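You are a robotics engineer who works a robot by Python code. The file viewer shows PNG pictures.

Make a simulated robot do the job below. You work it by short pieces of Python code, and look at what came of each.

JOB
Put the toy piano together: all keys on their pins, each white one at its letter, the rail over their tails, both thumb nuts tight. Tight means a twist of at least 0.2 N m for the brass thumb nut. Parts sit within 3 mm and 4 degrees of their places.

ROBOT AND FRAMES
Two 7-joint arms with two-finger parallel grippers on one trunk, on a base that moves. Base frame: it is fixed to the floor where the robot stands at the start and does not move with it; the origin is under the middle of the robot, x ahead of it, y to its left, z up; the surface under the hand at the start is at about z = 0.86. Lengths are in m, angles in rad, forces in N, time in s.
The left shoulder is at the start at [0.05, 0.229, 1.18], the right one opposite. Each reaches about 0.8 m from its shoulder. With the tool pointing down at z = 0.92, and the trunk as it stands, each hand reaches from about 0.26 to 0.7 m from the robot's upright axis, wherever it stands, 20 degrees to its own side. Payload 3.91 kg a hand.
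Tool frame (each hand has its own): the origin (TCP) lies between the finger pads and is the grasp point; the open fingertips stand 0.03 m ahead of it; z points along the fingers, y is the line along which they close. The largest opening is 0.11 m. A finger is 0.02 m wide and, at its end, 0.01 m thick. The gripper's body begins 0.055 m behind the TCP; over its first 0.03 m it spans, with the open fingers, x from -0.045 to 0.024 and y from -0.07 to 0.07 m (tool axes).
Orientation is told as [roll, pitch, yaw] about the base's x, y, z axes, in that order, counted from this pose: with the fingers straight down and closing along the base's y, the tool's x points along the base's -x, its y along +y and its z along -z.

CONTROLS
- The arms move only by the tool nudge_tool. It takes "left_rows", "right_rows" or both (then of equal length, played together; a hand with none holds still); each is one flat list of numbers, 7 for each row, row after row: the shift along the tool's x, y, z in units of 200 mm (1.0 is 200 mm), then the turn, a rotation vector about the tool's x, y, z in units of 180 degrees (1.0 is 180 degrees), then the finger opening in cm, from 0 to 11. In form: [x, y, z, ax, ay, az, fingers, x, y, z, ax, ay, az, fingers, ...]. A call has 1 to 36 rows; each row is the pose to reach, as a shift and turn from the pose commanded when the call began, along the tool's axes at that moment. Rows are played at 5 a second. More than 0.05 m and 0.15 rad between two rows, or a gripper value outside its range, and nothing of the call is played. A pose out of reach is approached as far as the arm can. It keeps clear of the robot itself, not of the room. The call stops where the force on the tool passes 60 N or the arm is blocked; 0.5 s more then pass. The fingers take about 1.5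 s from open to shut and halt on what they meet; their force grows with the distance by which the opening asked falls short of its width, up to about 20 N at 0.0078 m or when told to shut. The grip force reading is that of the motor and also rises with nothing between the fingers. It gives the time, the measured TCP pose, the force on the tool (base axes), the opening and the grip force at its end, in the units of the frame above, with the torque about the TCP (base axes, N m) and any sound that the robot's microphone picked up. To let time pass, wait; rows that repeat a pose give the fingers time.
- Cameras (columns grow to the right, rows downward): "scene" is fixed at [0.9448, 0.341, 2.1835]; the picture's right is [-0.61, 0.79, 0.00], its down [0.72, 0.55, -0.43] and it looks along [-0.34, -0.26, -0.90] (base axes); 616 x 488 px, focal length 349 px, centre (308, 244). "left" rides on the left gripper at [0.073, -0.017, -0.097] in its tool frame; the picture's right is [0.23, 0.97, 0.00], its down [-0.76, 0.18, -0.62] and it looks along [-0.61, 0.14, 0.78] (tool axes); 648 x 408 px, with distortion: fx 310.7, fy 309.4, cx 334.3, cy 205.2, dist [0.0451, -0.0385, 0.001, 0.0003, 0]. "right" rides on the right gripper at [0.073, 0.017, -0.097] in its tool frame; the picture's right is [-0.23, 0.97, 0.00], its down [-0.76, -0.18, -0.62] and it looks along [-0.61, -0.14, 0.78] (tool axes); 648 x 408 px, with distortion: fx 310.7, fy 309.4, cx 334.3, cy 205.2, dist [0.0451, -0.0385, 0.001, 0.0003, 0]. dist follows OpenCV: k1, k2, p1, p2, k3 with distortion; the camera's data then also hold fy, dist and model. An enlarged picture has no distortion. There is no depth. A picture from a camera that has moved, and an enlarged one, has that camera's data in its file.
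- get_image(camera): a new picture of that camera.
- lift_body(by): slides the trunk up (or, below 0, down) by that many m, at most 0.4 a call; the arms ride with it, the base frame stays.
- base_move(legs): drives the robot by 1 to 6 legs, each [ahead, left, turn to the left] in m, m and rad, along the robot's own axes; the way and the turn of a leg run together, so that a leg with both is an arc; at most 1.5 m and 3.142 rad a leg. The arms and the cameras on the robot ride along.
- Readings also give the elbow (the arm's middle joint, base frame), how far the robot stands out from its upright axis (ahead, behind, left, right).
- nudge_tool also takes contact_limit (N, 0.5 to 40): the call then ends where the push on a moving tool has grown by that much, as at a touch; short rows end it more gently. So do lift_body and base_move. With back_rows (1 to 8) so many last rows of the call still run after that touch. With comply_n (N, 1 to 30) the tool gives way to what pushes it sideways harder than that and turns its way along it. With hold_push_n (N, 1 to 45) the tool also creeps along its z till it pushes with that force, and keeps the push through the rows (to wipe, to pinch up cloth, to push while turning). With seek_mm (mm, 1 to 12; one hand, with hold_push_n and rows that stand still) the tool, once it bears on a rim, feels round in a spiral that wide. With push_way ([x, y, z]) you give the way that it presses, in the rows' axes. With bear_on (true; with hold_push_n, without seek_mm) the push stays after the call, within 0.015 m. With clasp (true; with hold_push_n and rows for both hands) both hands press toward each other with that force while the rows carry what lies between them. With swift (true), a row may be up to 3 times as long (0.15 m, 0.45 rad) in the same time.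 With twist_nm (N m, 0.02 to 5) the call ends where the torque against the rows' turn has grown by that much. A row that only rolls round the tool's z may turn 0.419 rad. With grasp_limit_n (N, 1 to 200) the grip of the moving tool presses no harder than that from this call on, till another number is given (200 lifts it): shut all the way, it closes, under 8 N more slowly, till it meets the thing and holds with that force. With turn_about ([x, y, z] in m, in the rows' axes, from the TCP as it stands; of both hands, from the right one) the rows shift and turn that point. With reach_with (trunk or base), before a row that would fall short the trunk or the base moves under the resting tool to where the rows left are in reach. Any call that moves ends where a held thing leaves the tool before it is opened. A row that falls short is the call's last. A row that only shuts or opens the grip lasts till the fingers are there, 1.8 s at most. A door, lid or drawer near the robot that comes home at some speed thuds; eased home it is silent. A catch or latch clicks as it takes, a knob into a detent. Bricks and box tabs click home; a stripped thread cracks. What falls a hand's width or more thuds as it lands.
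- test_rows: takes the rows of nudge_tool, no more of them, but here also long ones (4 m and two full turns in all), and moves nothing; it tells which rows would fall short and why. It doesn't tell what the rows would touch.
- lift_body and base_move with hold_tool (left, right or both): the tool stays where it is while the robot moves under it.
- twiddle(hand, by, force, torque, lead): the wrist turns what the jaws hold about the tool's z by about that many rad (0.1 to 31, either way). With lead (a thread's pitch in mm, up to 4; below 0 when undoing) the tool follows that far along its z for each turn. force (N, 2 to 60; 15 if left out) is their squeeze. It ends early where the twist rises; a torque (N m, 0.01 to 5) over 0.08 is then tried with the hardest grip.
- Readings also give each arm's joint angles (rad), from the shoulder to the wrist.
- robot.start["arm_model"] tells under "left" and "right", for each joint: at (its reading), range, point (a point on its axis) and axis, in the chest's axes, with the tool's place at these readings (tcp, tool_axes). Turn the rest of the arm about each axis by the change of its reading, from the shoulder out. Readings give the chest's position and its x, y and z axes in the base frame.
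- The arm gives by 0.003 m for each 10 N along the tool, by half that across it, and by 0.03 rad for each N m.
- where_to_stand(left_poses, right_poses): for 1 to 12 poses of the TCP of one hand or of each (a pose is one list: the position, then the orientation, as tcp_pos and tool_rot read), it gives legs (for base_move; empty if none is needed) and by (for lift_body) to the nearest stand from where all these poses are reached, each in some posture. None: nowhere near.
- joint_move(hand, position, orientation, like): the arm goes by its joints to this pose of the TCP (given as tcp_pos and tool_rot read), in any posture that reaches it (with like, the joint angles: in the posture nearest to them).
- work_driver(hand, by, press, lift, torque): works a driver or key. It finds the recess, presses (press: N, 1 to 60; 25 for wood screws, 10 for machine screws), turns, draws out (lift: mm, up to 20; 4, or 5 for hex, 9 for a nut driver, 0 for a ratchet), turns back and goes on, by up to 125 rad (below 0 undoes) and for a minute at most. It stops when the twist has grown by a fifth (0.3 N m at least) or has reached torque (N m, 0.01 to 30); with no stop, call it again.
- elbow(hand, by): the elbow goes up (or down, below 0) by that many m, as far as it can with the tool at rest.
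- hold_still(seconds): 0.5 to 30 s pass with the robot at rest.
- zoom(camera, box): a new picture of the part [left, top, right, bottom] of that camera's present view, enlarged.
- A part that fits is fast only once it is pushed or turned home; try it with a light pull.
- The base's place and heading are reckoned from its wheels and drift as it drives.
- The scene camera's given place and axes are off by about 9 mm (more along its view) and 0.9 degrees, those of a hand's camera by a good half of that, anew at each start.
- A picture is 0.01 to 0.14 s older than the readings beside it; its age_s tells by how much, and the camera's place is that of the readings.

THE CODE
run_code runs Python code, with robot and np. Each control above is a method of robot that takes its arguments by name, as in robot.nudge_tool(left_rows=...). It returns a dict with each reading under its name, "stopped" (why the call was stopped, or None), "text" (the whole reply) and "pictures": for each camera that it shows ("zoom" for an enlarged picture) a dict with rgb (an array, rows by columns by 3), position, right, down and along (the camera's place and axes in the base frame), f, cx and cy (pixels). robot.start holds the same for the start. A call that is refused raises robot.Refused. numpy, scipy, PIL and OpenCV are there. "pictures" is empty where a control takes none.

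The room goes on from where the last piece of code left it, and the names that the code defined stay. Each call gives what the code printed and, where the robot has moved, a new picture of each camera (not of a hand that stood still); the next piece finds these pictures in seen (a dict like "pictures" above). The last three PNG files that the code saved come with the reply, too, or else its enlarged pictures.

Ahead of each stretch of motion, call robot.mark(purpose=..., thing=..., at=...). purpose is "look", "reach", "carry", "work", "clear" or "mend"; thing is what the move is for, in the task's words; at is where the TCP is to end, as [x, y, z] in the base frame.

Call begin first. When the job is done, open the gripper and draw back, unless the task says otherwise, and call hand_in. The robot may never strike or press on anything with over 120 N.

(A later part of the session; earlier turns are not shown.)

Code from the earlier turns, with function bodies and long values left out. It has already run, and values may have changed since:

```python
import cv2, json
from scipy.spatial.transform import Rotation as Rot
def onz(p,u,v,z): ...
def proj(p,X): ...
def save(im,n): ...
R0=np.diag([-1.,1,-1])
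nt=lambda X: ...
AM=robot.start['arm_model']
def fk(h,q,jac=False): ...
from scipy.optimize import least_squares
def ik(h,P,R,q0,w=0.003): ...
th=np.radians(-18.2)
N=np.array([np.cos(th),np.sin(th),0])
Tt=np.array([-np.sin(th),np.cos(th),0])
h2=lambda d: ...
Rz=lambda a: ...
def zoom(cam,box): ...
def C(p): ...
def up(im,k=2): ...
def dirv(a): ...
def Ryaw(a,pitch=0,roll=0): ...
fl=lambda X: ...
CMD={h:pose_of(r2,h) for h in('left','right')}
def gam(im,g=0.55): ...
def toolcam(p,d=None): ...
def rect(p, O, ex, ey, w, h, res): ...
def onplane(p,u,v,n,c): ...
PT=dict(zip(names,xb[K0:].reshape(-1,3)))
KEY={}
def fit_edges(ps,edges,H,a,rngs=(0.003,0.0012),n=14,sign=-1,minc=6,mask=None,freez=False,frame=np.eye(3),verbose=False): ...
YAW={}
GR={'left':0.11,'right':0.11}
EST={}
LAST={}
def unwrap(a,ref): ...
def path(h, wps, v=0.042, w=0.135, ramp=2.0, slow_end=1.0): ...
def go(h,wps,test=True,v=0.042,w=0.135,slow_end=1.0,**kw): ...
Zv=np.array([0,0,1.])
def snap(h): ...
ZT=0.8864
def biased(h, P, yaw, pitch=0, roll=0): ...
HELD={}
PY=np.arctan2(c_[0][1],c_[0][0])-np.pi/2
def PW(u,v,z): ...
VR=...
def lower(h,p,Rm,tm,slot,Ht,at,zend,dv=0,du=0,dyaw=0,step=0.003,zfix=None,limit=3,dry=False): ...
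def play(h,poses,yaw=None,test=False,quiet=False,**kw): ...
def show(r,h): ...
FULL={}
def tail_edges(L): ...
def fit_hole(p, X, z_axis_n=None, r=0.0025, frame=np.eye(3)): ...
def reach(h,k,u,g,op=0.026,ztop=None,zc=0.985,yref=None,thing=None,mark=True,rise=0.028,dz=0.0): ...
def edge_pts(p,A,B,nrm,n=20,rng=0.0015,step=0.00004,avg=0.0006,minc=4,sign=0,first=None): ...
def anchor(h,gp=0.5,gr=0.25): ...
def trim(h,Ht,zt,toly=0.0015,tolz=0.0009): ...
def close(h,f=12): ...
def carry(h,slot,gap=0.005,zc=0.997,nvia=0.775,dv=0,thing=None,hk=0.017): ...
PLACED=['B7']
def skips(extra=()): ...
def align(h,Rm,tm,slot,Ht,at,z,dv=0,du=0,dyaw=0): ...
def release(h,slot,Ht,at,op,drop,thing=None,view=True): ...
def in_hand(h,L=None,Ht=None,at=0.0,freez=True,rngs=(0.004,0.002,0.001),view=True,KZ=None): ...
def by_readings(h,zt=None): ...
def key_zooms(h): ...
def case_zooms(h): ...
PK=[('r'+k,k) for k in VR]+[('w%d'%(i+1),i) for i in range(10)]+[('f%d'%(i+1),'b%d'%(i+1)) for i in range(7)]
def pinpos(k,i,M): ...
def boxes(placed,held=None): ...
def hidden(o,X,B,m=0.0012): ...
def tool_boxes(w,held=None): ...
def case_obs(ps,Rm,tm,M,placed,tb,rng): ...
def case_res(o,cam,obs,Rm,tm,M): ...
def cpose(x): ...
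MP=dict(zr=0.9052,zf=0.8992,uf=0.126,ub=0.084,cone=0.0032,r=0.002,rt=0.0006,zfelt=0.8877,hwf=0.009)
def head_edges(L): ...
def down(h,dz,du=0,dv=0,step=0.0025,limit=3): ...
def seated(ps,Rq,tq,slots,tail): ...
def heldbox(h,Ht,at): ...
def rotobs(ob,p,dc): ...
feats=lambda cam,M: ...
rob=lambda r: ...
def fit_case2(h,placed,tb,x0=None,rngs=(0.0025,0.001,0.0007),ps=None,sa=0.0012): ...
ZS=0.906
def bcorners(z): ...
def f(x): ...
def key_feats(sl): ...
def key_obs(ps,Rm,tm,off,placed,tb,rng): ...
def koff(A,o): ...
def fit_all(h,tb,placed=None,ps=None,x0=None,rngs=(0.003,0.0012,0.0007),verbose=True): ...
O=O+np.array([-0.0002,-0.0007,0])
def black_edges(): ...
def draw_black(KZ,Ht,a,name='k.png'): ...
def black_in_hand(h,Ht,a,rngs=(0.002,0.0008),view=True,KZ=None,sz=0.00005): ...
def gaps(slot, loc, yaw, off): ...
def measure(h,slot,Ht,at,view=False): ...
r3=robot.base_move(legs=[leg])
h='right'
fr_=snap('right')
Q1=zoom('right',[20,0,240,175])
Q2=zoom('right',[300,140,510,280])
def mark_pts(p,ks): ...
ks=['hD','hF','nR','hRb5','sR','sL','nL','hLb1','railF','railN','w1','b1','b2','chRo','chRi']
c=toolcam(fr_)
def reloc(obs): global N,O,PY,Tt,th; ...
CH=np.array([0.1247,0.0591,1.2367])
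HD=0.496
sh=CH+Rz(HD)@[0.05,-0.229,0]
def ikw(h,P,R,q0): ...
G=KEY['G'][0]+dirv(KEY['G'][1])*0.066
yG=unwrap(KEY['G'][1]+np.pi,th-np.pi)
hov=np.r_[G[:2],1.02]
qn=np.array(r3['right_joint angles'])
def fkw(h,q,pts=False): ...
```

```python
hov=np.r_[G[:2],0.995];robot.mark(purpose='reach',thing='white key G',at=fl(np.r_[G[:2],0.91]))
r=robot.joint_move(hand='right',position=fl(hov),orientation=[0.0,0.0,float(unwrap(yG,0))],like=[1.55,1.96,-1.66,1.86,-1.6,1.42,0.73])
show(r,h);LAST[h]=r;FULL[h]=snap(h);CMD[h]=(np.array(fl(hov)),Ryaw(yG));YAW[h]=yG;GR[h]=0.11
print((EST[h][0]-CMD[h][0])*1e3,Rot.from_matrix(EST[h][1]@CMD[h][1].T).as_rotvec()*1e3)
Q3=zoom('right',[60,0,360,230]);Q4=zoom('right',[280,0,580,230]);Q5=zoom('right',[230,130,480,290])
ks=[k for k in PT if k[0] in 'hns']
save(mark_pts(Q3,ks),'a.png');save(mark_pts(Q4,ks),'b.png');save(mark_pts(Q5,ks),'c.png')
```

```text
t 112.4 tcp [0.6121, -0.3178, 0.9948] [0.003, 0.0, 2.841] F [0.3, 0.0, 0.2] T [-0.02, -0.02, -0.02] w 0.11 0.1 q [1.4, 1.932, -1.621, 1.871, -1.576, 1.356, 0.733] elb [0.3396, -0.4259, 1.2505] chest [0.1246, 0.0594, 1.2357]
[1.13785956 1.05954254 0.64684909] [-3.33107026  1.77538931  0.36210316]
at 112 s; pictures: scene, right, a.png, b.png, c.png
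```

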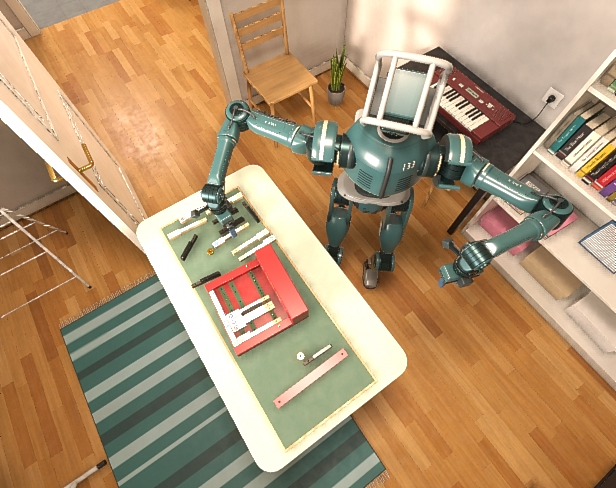

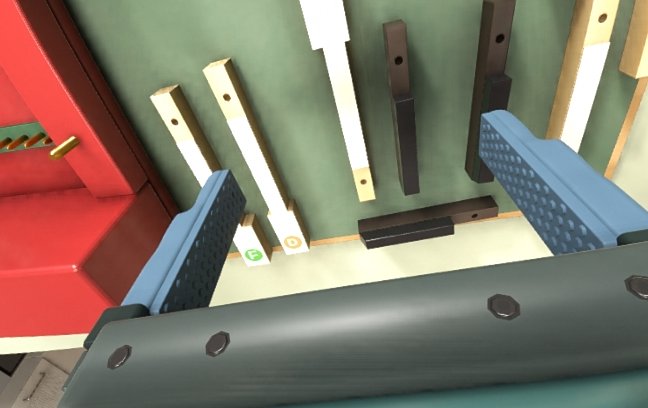

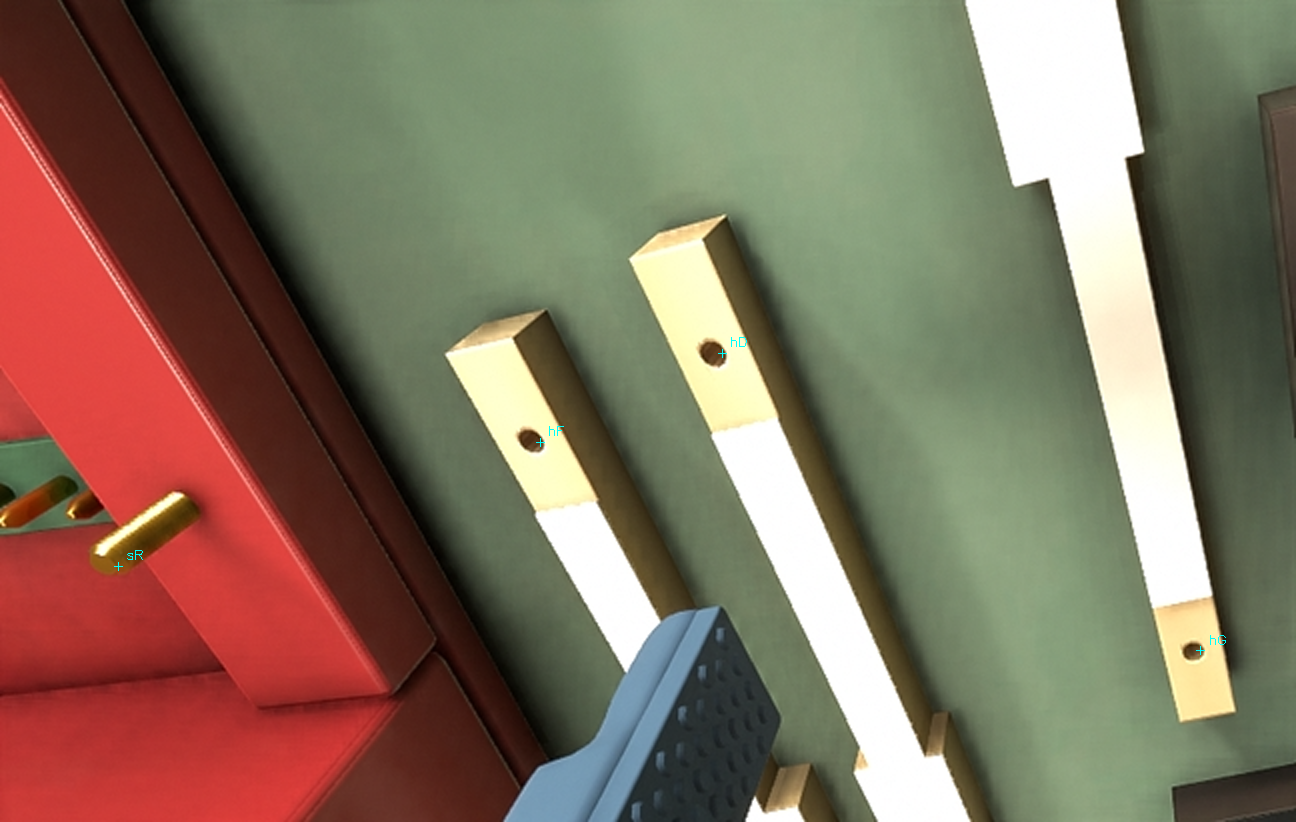

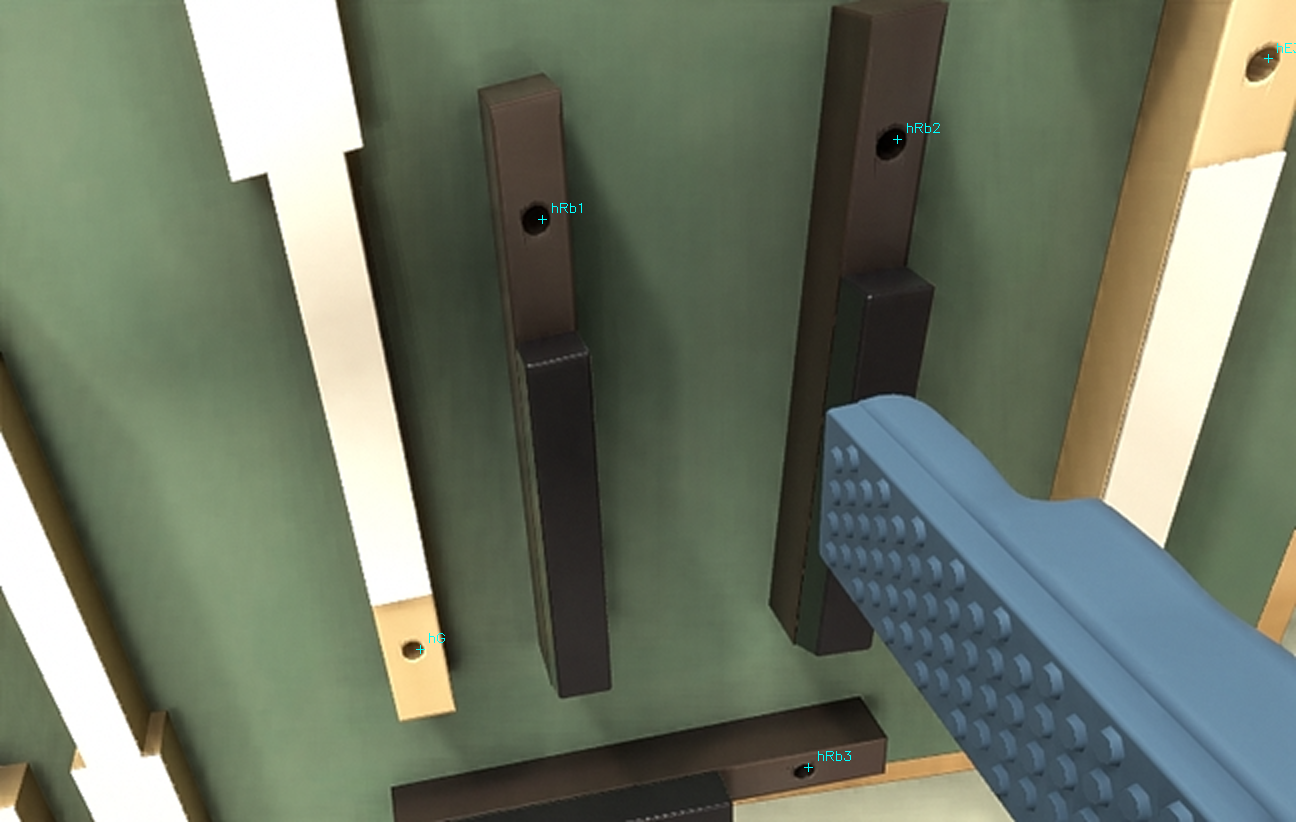

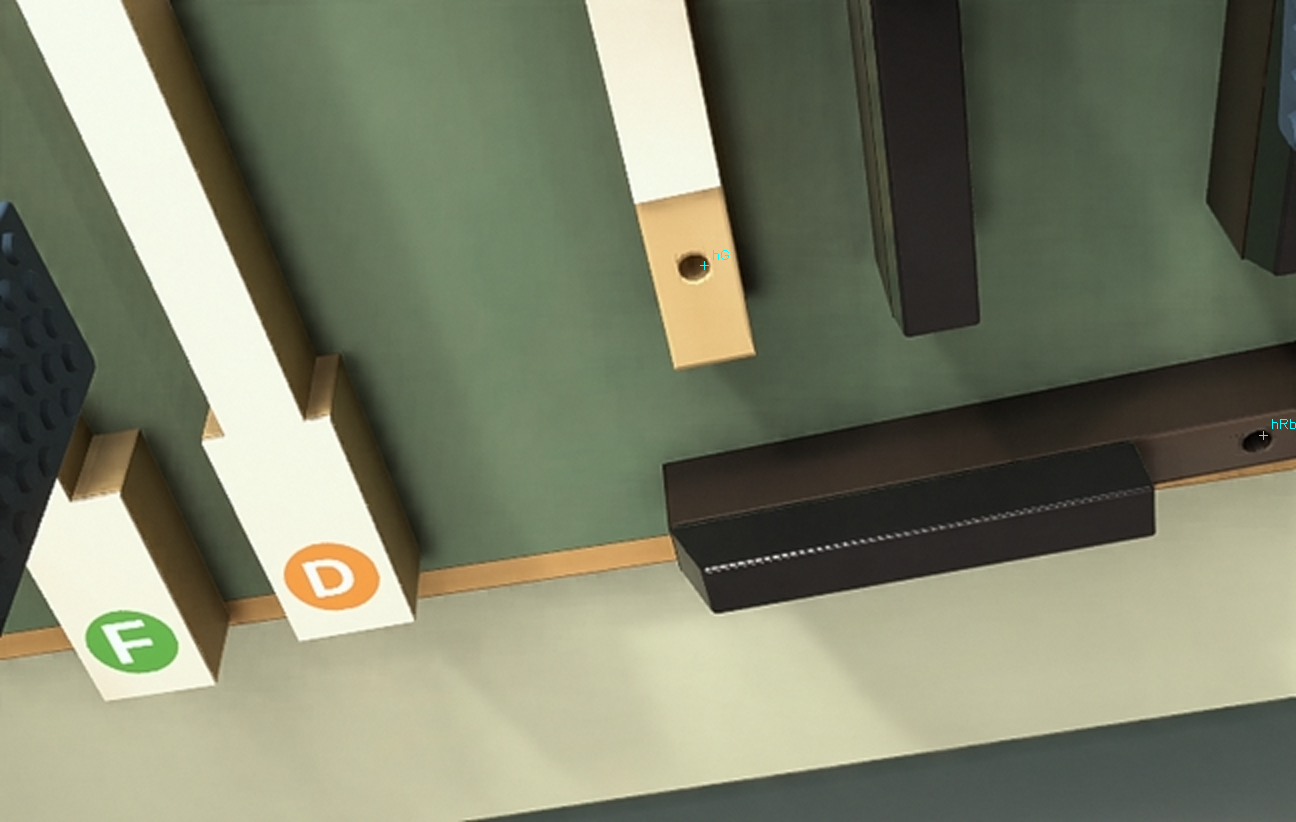

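```python
def setdir(k,p,uv,z):
    H=KEY[k][0];d=onz(C(p),uv[0]/2-.25,uv[1]/2-.25,z)-H;a=np.arctan2(d[1],d[0]);print(k,round(np.degrees(unwrap(a-KEY[k][1],0)),2),round(np.linalg.norm(d[:2])*1e3,1));KEY[k][1]=a
setdir('Rb5',Q1,(652,570),ZT+0.013);setdir('Rb4',Q1,(136,564),ZT+0.013);setdir('Lb1',Q2,(940,208),ZT+0.013)
reloc([(Q3,h2(dict(hF=(532,440),hD=(712,353),hG=(1193,651)))),(Q4,h2(dict(hRb1=(535,219),hRb2=(890,143),hE3=(1262,64),hRb3=(804,771))))])
setdir('Rb1',Q4,(585,693),ZT+0.0125);setdir('Rb2',Q4,(846,652),ZT+0.0125);setdir('Rb3',Q5,(711,591),ZT+0.0125)
for k in('G','D','F'):
    H,a=KEY[k];H2,a2=fit_edges([C(Q3),C(Q5)],head_edges(k[0]),H+Zv*0.001,a,freez=True,verbose=True,rngs=(0.002,0.001));print(k,((H2-H)*1e3).round(2),round((a2-a)*1e3,1));KEY[k][1]=a2
# corner of the case's back, for the clearance at key F
c=C(Q3);print('box corner by map',nt(PT['boxFR']),PT['boxFR'][2].round(4),'F hole',nt(KEY['F'][0]),np.degrees(KEY['F'][1]-th))
```

```text
Rb5 0.18 95.5
Rb4 -1.17 94.3
Lb1 -0.31 95.4
drift [ 0.59  1.22 -4.1   0.65] px [-0.6  0.5  0.8 -0.3  0.3  0.5  0.3  0.7  0.6 -0.4 -0.3 -0.4 -1.2 -0.6
  0.6]
Rb1 -1.9 94.7
Rb2 -0.41 95.4
Rb3 -0.53 94.0
[(0, 14, -0.02), (1, 14, -0.02), (2, 10, 0.04), (3, 8, 0.04), (4, 14, -0.01), (5, 14, 0.02), (6, 14, 0.03), (0, 2, -0.06), (1, 1, -0.01), (6, 14, -0.03)] grow -0.02
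G [-0.21  0.16  1.48] 3.8
[(0, 14, -0.0), (1, 14, 0.02), (2, 8, 0.09), (3, 6, 0.12), (4, 14, 0.04), (5, 14, 0.29), (6, 14, -0.01), (0, 14, -0.06), (1, 14, -0.08), (2, 14, -0.0), (3, 14, 0.02), (4, 14, -0.04), (5, 14, -0.09)] grow -0.03
D [0.29 0.27 1.38] 4.7
[(0, 6, 0.08), (1, 5, 0.02), (4, 14, 0.05), (5, 14, -0.0), (0, 1, 0.03), (2, 14, -0.01), (3, 10, -0.01), (4, 14, -0.03)] grow 0.0
F [0.39 0.4  1.25] 2.8
box corner by map (0.652, 0.073) 0.9741 F hole (0.693, 0.027) 180.99141344835982
at 112 s; pictures: none, as the robot has not moved
```

```python
ZW=0.8876;ZT=0.8866
for k in KEY: KEY[k][0][2]=ZT if k[1:2]=='b' else ZW
H,a=KEY['G'];G=H+dirv(a)*0.066;G[2]=ZW+0.03-0.008;y=unwrap(a+np.pi,YAW[h])
P,o=biased(h,G,y);poses,yy=path(h,[(P+Zv*0.04,o,0.026),(P,o,0.026)],v=0.009)
poses=[(p,R,0.026) for p,R,g in poses];print([round(float(p[0][2]),3) for p in poses])
HELD[h]=dict(k='G',u=0.066,g=0.008,tailcam=False,zt=0.022)
r=play(h,poses,yy,test=True)
Ht,at=in_hand(h,Ht=by_readings(h),rngs=(0.003,0.0015,0.001))
FZ=zoom('right',[215,110,465,300])
im=gam(rect(toolcam(FZ),[0.0097,-0.035,-0.01],[0,1,0],[0,0,1],0.07,0.045,0.00007),0.7);w_=r['right_width']
for y_ in(-w_/2-0.01,-w_/2,0,w_/2,w_/2+0.01): im[::3,int(round((y_+0.035)/7e-5))]=(255,0,0)
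im[int(round(0.04/7e-5)),::3]=(255,0,0);save(im,'a.png')
```

```text
[0.992, 0.985, 0.977, 0.969, 0.96, 0.952, 0.944, 0.935, 0.927, 0.919, 0.912, 0.909]
t 115.1 tcp [0.6112, -0.3194, 0.9093] [-0.002, -0.001, 2.84] F [0.2, 0.1, 0.0] T [0.01, 0.01, 0.03] w 0.0261 0.1 q [1.344, 1.836, -1.852, 1.791, -1.623, 1.068, 0.756] elb [0.3683, -0.4149, 1.2429] chest [0.1245, 0.0594, 1.2356]
   meas-cmd mm [ 0.8  0.1 -0.2] mrad [-0.8  1.5  1.2]
by readings [-65.95  -1.    21.16]
[(0, 4, 0.0), (1, 4, -0.05), (2, 13, 0.04), (3, 10, 0.09), (4, 14, -0.01), (5, 14, 0.02), (0, 14, -0.03), (1, 13, -0.04), (0, 4, -0.05), (1, 3, -0.02), (6, 14, -0.0)] grow -0.1
in hand [-66.19   0.28  21.71] mrad 1.5
at 115 s; pictures: scene, right, k.png, a.png
```

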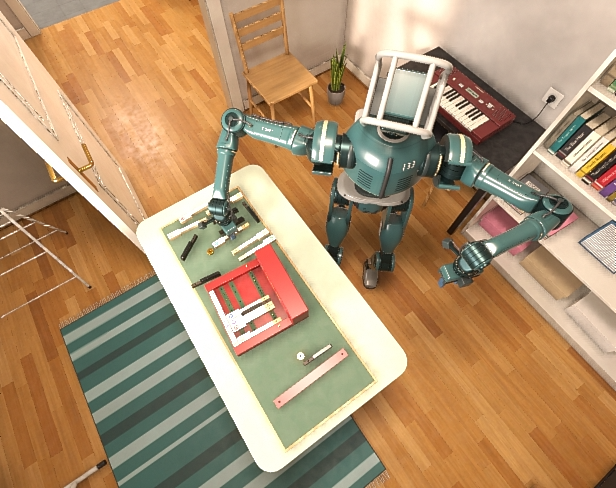

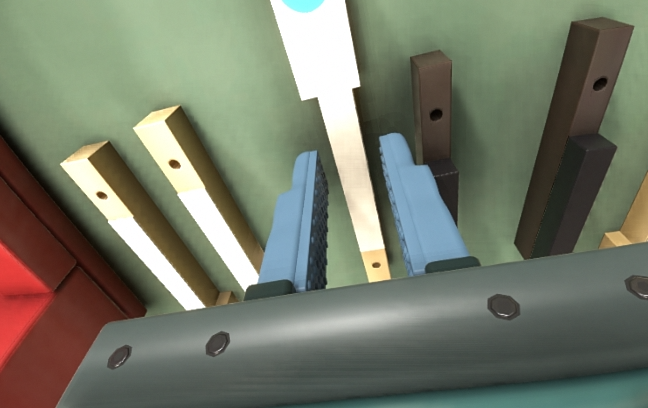

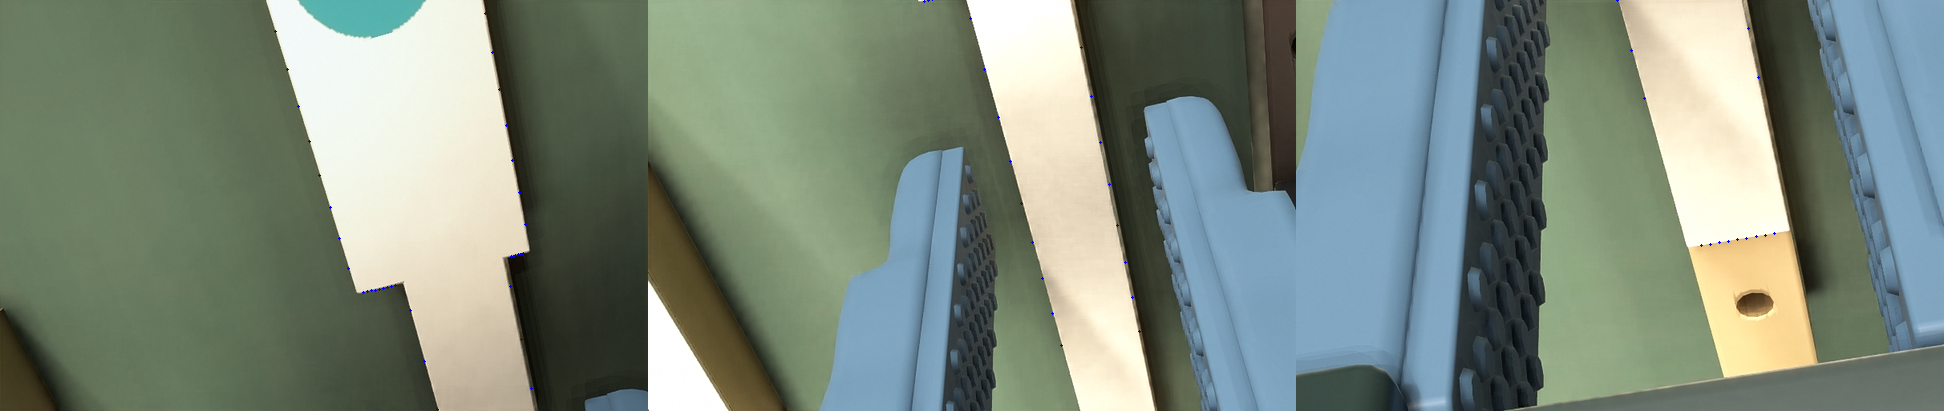

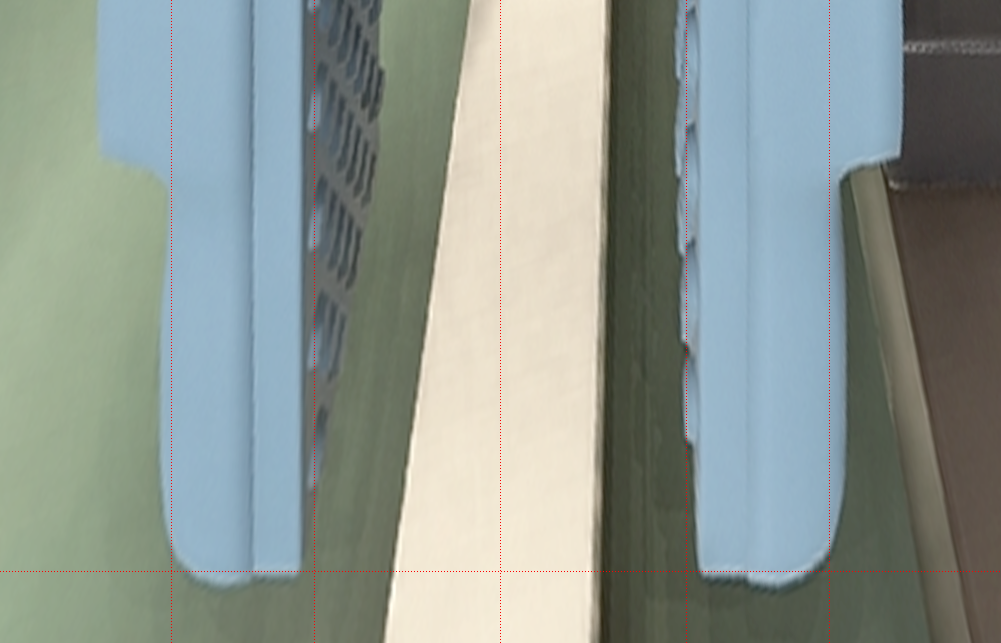

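```python
anchor(h,0.4)
r=close(h);Ht,at=in_hand(h,Ht=[Ht[0],0,Ht[2]],rngs=(0.002,0.001),view=False)
assert abs(r[h+'_width']-0.0126)<0.0012
HELD[h].update(u=abs(Ht[0]),zt=Ht[2])
r=go(h,carry(h,'G5',gap=0.005,dv=-0.0005,thing='white key G',zc=0.992,nvia=0.78),slow_end=3)
def measure2(h,slot,Ht,at):
    Rm,tm,Ht,at=measure(h,slot,Ht,at);PS=case_zooms(h);ims=[]
    for p in PS:
        im=p['rgb'][:400].copy();c=C(p)
        for kk,i in PK:
            u,v=proj(c,Rm@np.array(pinpos(kk,i,MP))+tm)
            if abs(u)<2000 and abs(v)<2000: cv2.drawMarker(im,(int(round(u)),int(round(v))),(0,255,255),cv2.MARKER_CROSS,7,1)
        ims.append(im)
    save(np.vstack([np.hstack([ims[0],ims[1]]),np.hstack([ims[3],ims[2]])]),'a.png');return Rm,tm,Ht,at
Rm,tm,Ht,at=measure2(h,'G5',Ht,at)
```

```text
t 116.2 tcp [0.6111, -0.3195, 0.9093] [-0.002, 0.001, 2.84] F [0.0, -1.0, -0.3] T [-0.01, -0.01, 0.03] w 0.0125 10.5 q [1.344, 1.838, -1.852, 1.792, -1.623, 1.068, 0.756] elb [0.3683, -0.4149, 1.2429] chest [0.1245, 0.0594, 1.2356]
   > right_mean force: [-0.1, 0.12, -0.06]
   meas-cmd mm [ 0.4 -0.  -0.2] mrad [-1.   0.   0.8]
[(0, 4, -0.0), (1, 4, -0.07), (2, 13, 0.03), (3, 10, 0.07), (4, 14, -0.01), (5, 14, 0.01), (0, 14, -0.03), (1, 9, -0.2), (0, 3, -0.05), (6, 13, -0.0)] grow -0.09
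in hand [-65.86   0.19  21.64] mrad 2.1
t 119.1 tcp [0.7959, -0.0787, 0.9489] [0.002, 0.003, 2.73] F [-0.3, 0.0, -0.8] T [0.0, 0.01, 0.03] w 0.0124 10.7 q [1.447, 0.99, -1.682, 1.187, -1.555, 1.349, 1.107] elb [0.5575, -0.2501, 1.2054] chest [0.1245, 0.0589, 1.2308]
   meas-cmd mm [ 0.1 -0.  -0.2] mrad [-2.8 -1.   3.8]
[(0, 4, 0.07), (1, 4, -0.05), (2, 13, -0.01), (3, 10, 0.05), (4, 14, 0.03), (5, 14, -0.02), (0, 14, -0.0), (1, 8, -0.05), (0, 3, -0.05), (6, 13, 0.0)] grow -0.11
in hand [-65.9    0.11  21.69] mrad 0.6
case [-1.83  0.34 -0.16  3.95  2.77 -2.  ] pins 91 0.91 keys 112 0.97 {'B7': [-0.16, 0.9, 0.76], 'C8': [-0.43, 0.69, 0.42], 'A6': [-0.14, 0.03, -0.22], 'E10': [-0.34, 0.92, 0.38]}
key vs pins: du 1.92 dv -0.16 top z 0.9281 rot mrad [-5.6 -0.3  0.6]
gaps {'A6': [0.83, 0.7]}
at 119 s; pictures: scene, right, a.png
```

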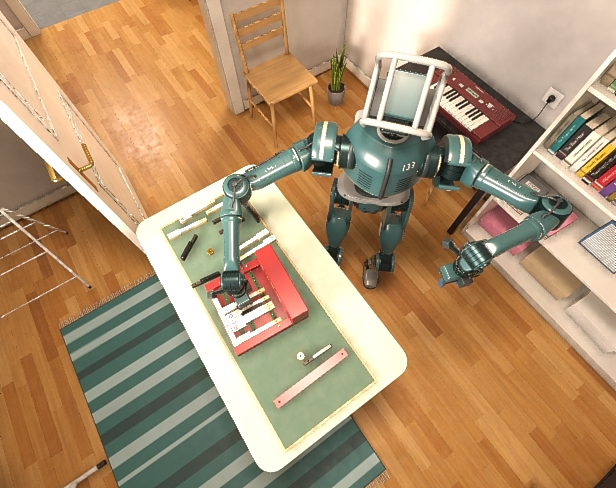

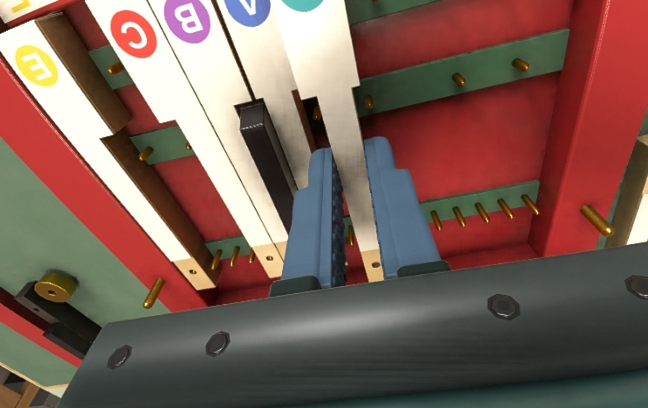

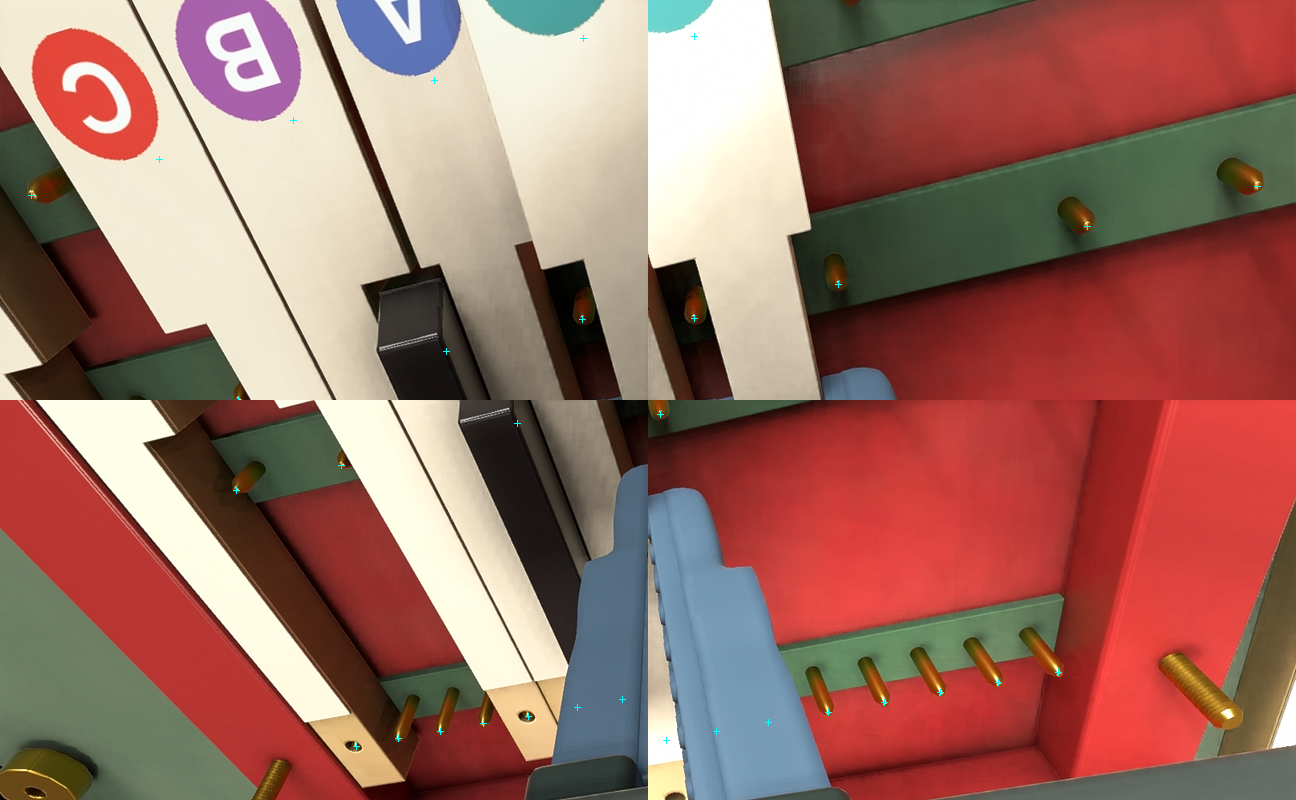

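```python
r=lower(h,FULL[h],Rm,tm,'G5',Ht,at,0.9052,dv=-0.00015,du=-0.0006,zfix=0.9252,step=0.0025,limit=3.5)
PY+=0.0035;O=O+np.array([-0.001,0.0003,0])
Rm2,tm2,Ht2,at2=measure(h,'G5',Ht,at,view=True)
```

```text
key vs pins: du 1.92 dv -0.16 top z 0.9281 rot mrad [-5.6 -0.3  0.6]
t 121.6 tcp [0.7943, -0.0774, 0.9277] [0.002, 0.001, 2.728] F [-2.7, 0.1, 2.6] T [-0.04, -0.01, -0.04] w 0.0124 10.7 q [1.405, 0.974, -1.686, 1.166, -1.559, 1.306, 1.105] elb [0.5566, -0.2432, 1.199] chest [0.1241, 0.059, 1.2309]
   meas-cmd mm [0.5 0.6 1.5] mrad [-2.5  1.5  2.3]
[(0, 4, 0.02), (1, 4, -0.05), (2, 13, 0.02), (3, 10, 0.06), (4, 14, -0.0), (5, 14, 0.01), (0, 14, -0.0), (1, 8, -0.09), (0, 3, -0.04), (6, 13, -0.0)] grow -0.09
in hand [-6.583e+01  6.000e-02  2.161e+01] mrad -0.5
case [-0.93  0.76  0.06 -2.06  3.55 -1.66] pins 82 0.85 keys 103 0.96 {'B7': [-0.15, 0.87, 0.76], 'C8': [-0.37, 0.62, 0.41], 'A6': [-0.19, 0.0, -0.2], 'E10': [-0.22, 0.73, 0.18]}
key vs pins: du -0.14 dv 0.20 top z 0.9069 rot mrad [-7.8  1.9 -0.3]
gaps {'A6': [0.57, 0.51]}
at 122 s; pictures: scene, right, k.png
```

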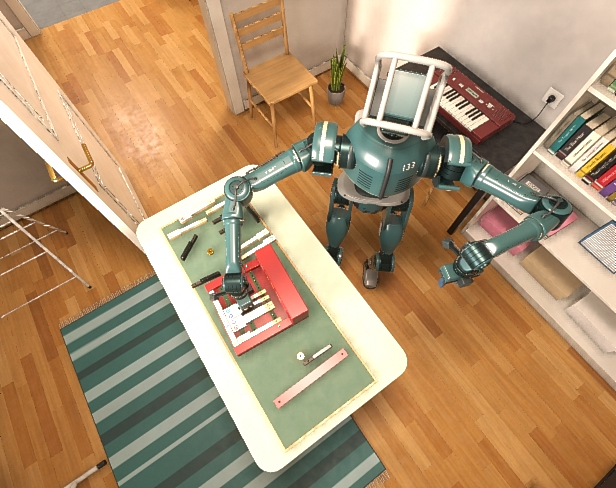

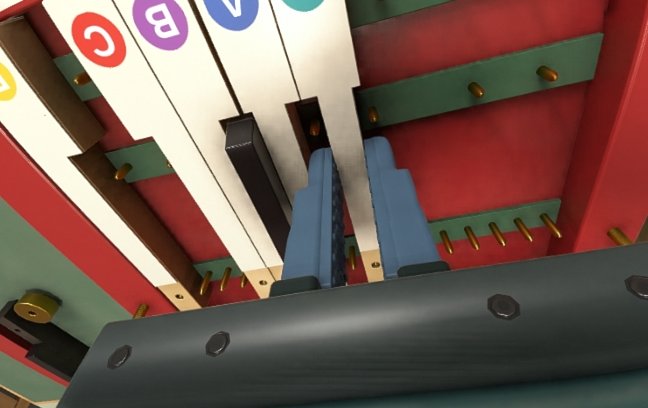

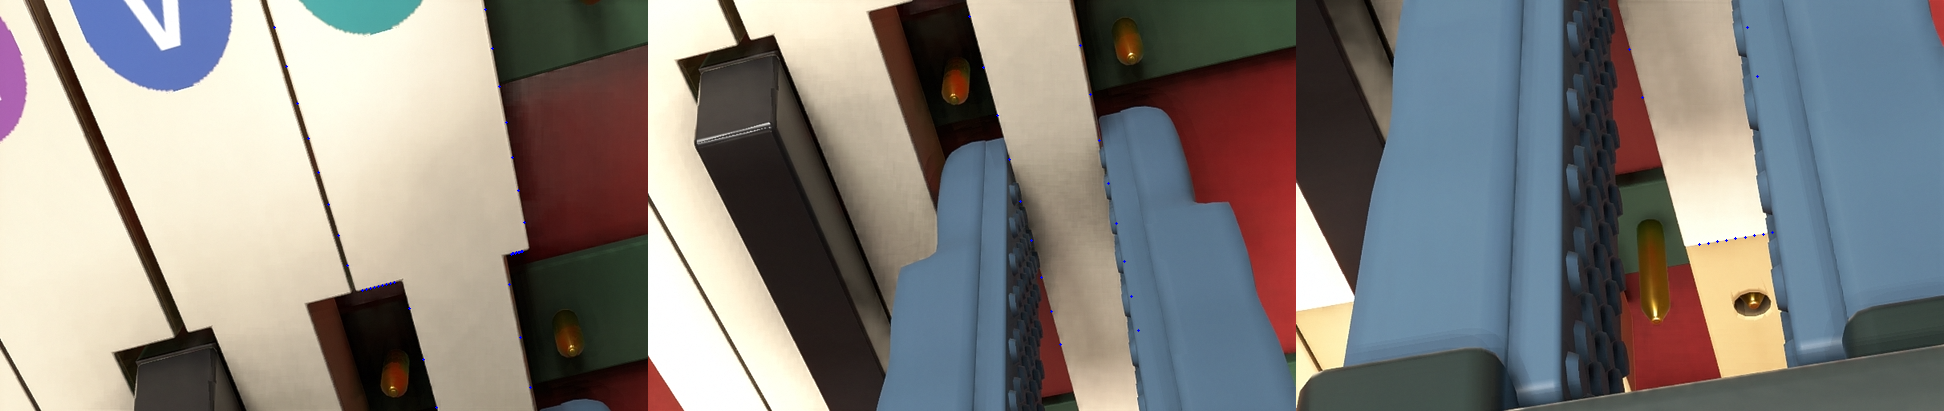

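```python
def letgo(h,slot,op,thing):
    robot.mark(purpose='clear',thing=thing,at=fl(CMD[h][0]+Zv*0.03));r=play(h,[(CMD[h][0],CMD[h][1],op)]);PLACED.append(slot);return r
letgo(h,'G5',0.0162,'white key G');anchor(h,0.4)
def reach(h,k,u,g,op=0.026,zc=0.985,thing=None,rise=0.028,v=0.0,nvia=0.77,yref=None):
    H,a=KEY[k];zt=H[2]+(0.012 if k[1:2]=='b' else 0)
    yref=th+(np.pi if h=='left' else -np.pi) if yref is None else yref
    y=min((unwrap(a,yref),unwrap(a+np.pi,yref)),key=lambda t:abs(t-yref))
    G=H+dirv(a)*u+dirv(a+np.pi/2)*v;G[2]=zt+0.03-g;P0=CMD[h][0];y0=YAW[h];dy=y-y0
    M=(P0+G)/2;M[2]=zc
    if M@N<nvia: M+=N*(nvia-M@N)
    A=P0+0.14*(M-P0);A[2]=max(zc-0.012,P0[2]+rise+0.005);Bq=G+0.12*(M-G);Bq[2]=zc-0.012
    wps=[(P0+Zv*rise,y0,GR[h]),(A,y0+0.07*dy,GR[h]),(M,y0+0.5*dy,op),(Bq,y0+0.94*dy,op),(G+Zv*0.03,y,op),(G,y,op)]
    HELD[h]=dict(k=k,u=u,g=g,tailcam=abs(unwrap(y-a,0))<1,zt=0.03-g)
    robot.mark(purpose='reach',thing=thing or k,at=fl(G));return wps
def clearance(h,poses,key=None):
    # least distance (mm) of fingers, housing, camera and held part to the case's back and studs
    pts=[[x,y,z] for x in(-.01,.01) for y in(-.03,.03) for z in(.03,0)]+[[x,y,-.055] for x in(-.026,.024) for y in np.linspace(-.07,.07,8)]+[[-.045,y,-.055] for y in(-.025,.025)]+[[.073+x,(.017 if h=='right' else -.017)+y,-.08] for x in(-.02,.025) for y in(-.02,.02)]
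    if key is not None: pts+=list(key)
    pts=np.array(pts);best=(9,0,0);B=[((-0.114,-0.149,0.8),(-0.047,0.149,0.9745))]+[((-.003,s*.1335-.003,0.8),(.003,s*.1335+.003,0.929)) for s in(1,-1)]
    for i,(P,R,g) in enumerate(poses):
        X=(P+pts@R.T-O)@Rz(PY)
        for lo,hi in B:
            d=np.linalg.norm(np.maximum(np.maximum(lo-X,X-hi),0),axis=1);j=d.argmin()
            if d[j]<best[0]: best=(d[j],i,j)
    print('clearance %.0f mm at row %d of %d'%(best[0]*1e3,best[1],len(poses)),pts[best[2]].round(3));return best[0]
def keypts(Ht,at,L=0.152): return [Ht+R0@Rz(at)@[u,v,-0.017] for u in np.linspace(-0.019,L,12) for v in(-.011,.011)]
def go2(h,wps,key=None,minc=0.008,**kw):
    poses,y=path(h,wps,slow_end=kw.pop('slow_end',3),v=kw.pop('v',0.042))
    if clearance(h,poses,key)<minc or len(poses)>36: print('NOT PLAYED');return None
    return play(h,poses,y,test=True,**kw)
r=go2(h,reach(h,'D',0.054,0.008,thing='white key D',zc=0.985,nvia=0.74),slow_end=4)
if r: Ht,at=in_hand(h,Ht=by_readings(h),rngs=(0.003,0.0015,0.001))
```

```text
t 122.4 tcp [0.7943, -0.0772, 0.9272] [0.002, 0.003, 2.728] F [0.3, -0.7, -0.9] T [0.0, 0.02, -0.01] w 0.0164 0.1 q [1.403, 0.974, -1.688, 1.168, -1.56, 1.302, 1.108] elb [0.5566, -0.2432, 1.199] chest [0.1244, 0.0589, 1.2308]
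   > right_mean force: [-0.47, 0.25, 0.53]
   meas-cmd mm [ 0.8 -0.4  1.7] mrad [-3.2 -0.5  2.4]
clearance 20 mm at row 11 of 13 [-0.026 -0.07  -0.055]
t 125.3 tcp [0.6032, -0.2363, 0.9088] [0.001, -0.006, 2.835] F [0.3, -0.3, 0.2] T [0.02, 0.01, 0.0] w 0.0254 0.0 q [1.319, 1.737, -1.801, 1.967, -1.723, 1.117, 1.059] elb [0.3954, -0.4061, 1.2323] chest [0.125, 0.0591, 1.228]
   meas-cmd mm [ 0.2 -0.5 -0.7] mrad [ 1.6  5.8 -2.7]
by readings [53.83 -0.57 20.99]
[(0, 5, -0.03), (1, 4, -0.0), (2, 14, 0.0), (0, 12, 0.0), (1, 13, -0.0)] grow -0.03
in hand [53.74  0.91 22.34] mrad 5.8
at 125 s; pictures: scene, right, k.png
```

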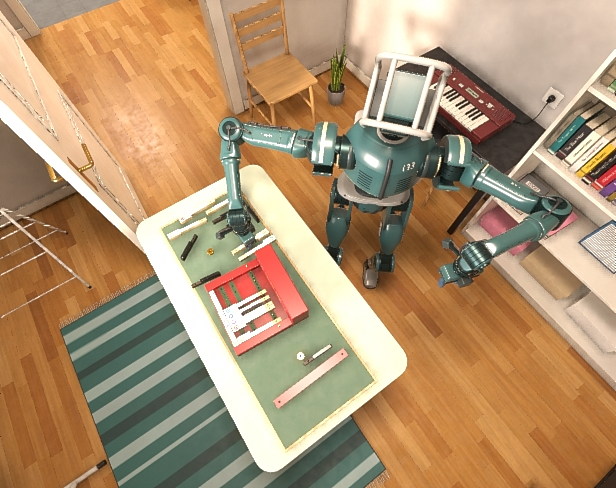

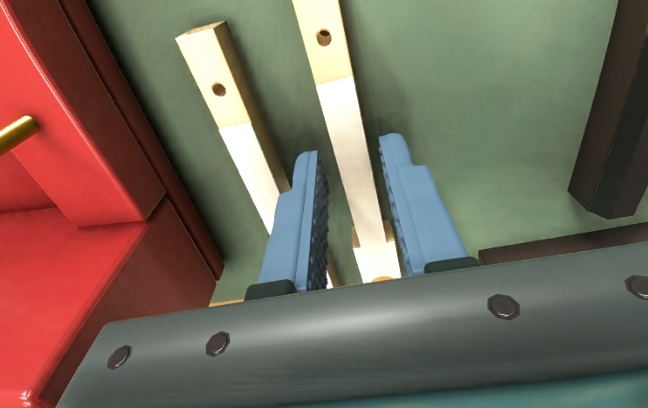

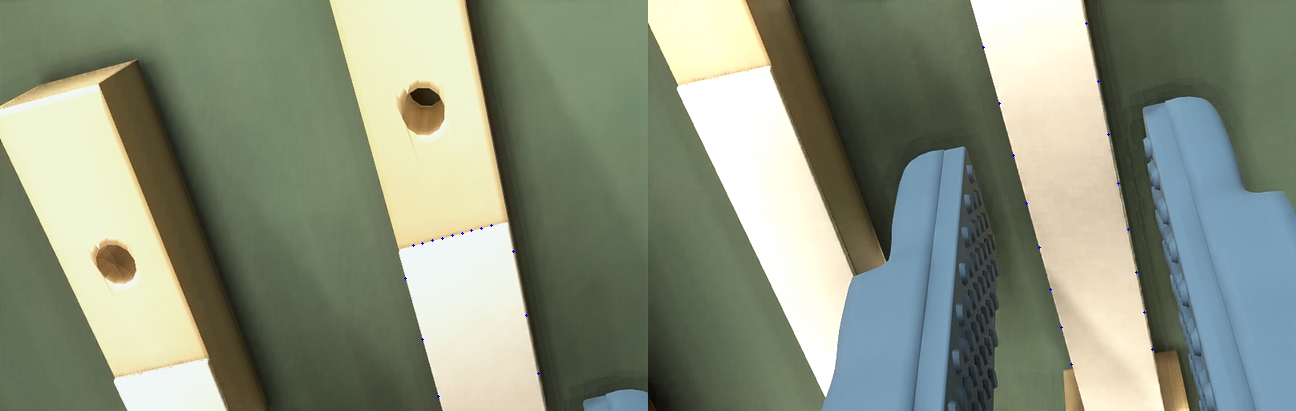

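```python
def carry(h,slot,gap=0.005,zc=0.997,nvia=0.775,dv=0,thing=None,hk=0.017,v=0.0,du=0):
    k=HELD[h];yr=th if k['tailcam'] else th+(np.pi if h=='left' else -np.pi)
    y=unwrap(PY+(0 if k['tailcam'] else np.pi),yr)
    T=PW(k['u']+du,VR[slot]+dv+v,ZS+hk+gap+k['zt']);P0=CMD[h][0];y0=YAW[h];dy=y-y0
    Mid=(P0+T)/2;Mid[2]=zc
    if Mid@N<nvia: Mid+=N*(nvia-Mid@N)
    A=P0+0.14*(Mid-P0);A[2]=zc-0.022
    Bq=T+0.08*(Mid-T);Bq[2]=max(zc-0.012,T[2]+0.03)
    wps=[(P0+Zv*0.028,y0,0),(A,y0+0.05*dy,0),(Mid,y0+0.5*dy,0),(Bq,y0+0.96*dy,0),(T,y,0)]
    S_=T.copy();S_[2]=ZS+k['zt'];robot.mark(purpose='carry',thing=thing or slot,at=fl(S_));return wps
anchor(h,0.4)
r=close(h);Ht,at=in_hand(h,Ht=[Ht[0],0,Ht[2]],rngs=(0.002,0.001),view=False)
assert abs(r[h+'_width']-0.0135)<0.0012
HELD[h].update(u=abs(Ht[0]),zt=Ht[2])
r=go2(h,carry(h,'D9',thing='white key D',nvia=0.79),key=keypts(Ht,at))
if r: Rm,tm,Ht,at=measure2(h,'D9',Ht,at)
```

```text
t 126.3 tcp [0.6032, -0.2364, 0.909] [0.001, -0.005, 2.835] F [0.3, -0.2, -0.5] T [-0.02, 0.0, -0.01] w 0.0132 11.0 q [1.319, 1.738, -1.799, 1.967, -1.723, 1.117, 1.059] elb [0.3954, -0.4061, 1.2323] chest [0.1249, 0.0591, 1.228]
   > right_mean force: [-0.21, -0.11, -0.04]
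   meas-cmd mm [ 0.1 -0.4 -0.2] mrad [ 0.9  3.7 -1.9]
[(0, 5, 0.03), (1, 4, 0.04), (2, 14, -0.0), (0, 9, -0.19), (1, 13, -0.0)] grow -0.02
in hand [53.53 -0.14 22.57] mrad 1.7
clearance 21 mm at row 0 of 27 [-0.026 -0.07  -0.055]
t 132.1 tcp [0.8207, 0.0148, 0.9501] [0.002, 0.0, -0.415] F [-0.4, -0.2, 0.0] T [0.02, -0.01, 0.01] w 0.0132 11.2 q [1.45, 0.691, -1.662, 0.897, -1.538, 1.379, -2.025] elb [0.5851, -0.1588, 1.1972] chest [0.1254, 0.0594, 1.228]
   meas-cmd mm [-0.8 -0.5  0.7] mrad [ 2.  -1.  -2.8]
[(0, 4, 0.01), (1, 4, 0.03), (2, 14, 0.0), (0, 7, -0.31), (1, 13, 0.01)] grow 0.01
in hand [53.64  0.13 21.09] mrad 1.3
case [-2.25 -0.5   1.08 -1.37 -0.09 -0.53] pins 50 0.98 keys 126 1.0 {'B7': [0.31, 0.31, 0.26], 'C8': [0.34, 0.01, -0.02], 'A6': [0.49, 0.23, 0.09], 'E10': [0.36, 0.33, 0.01], 'G5': [0.57, -0.12, -0.43]}
key vs pins: du 1.49 dv 1.02 top z 0.9295 rot mrad [2.3 0.2 0.3]
gaps {'C8': [1.97, 1.99], 'E10': [-0.09, -0.23]}
at 132 s; pictures: scene, right, a.png
```

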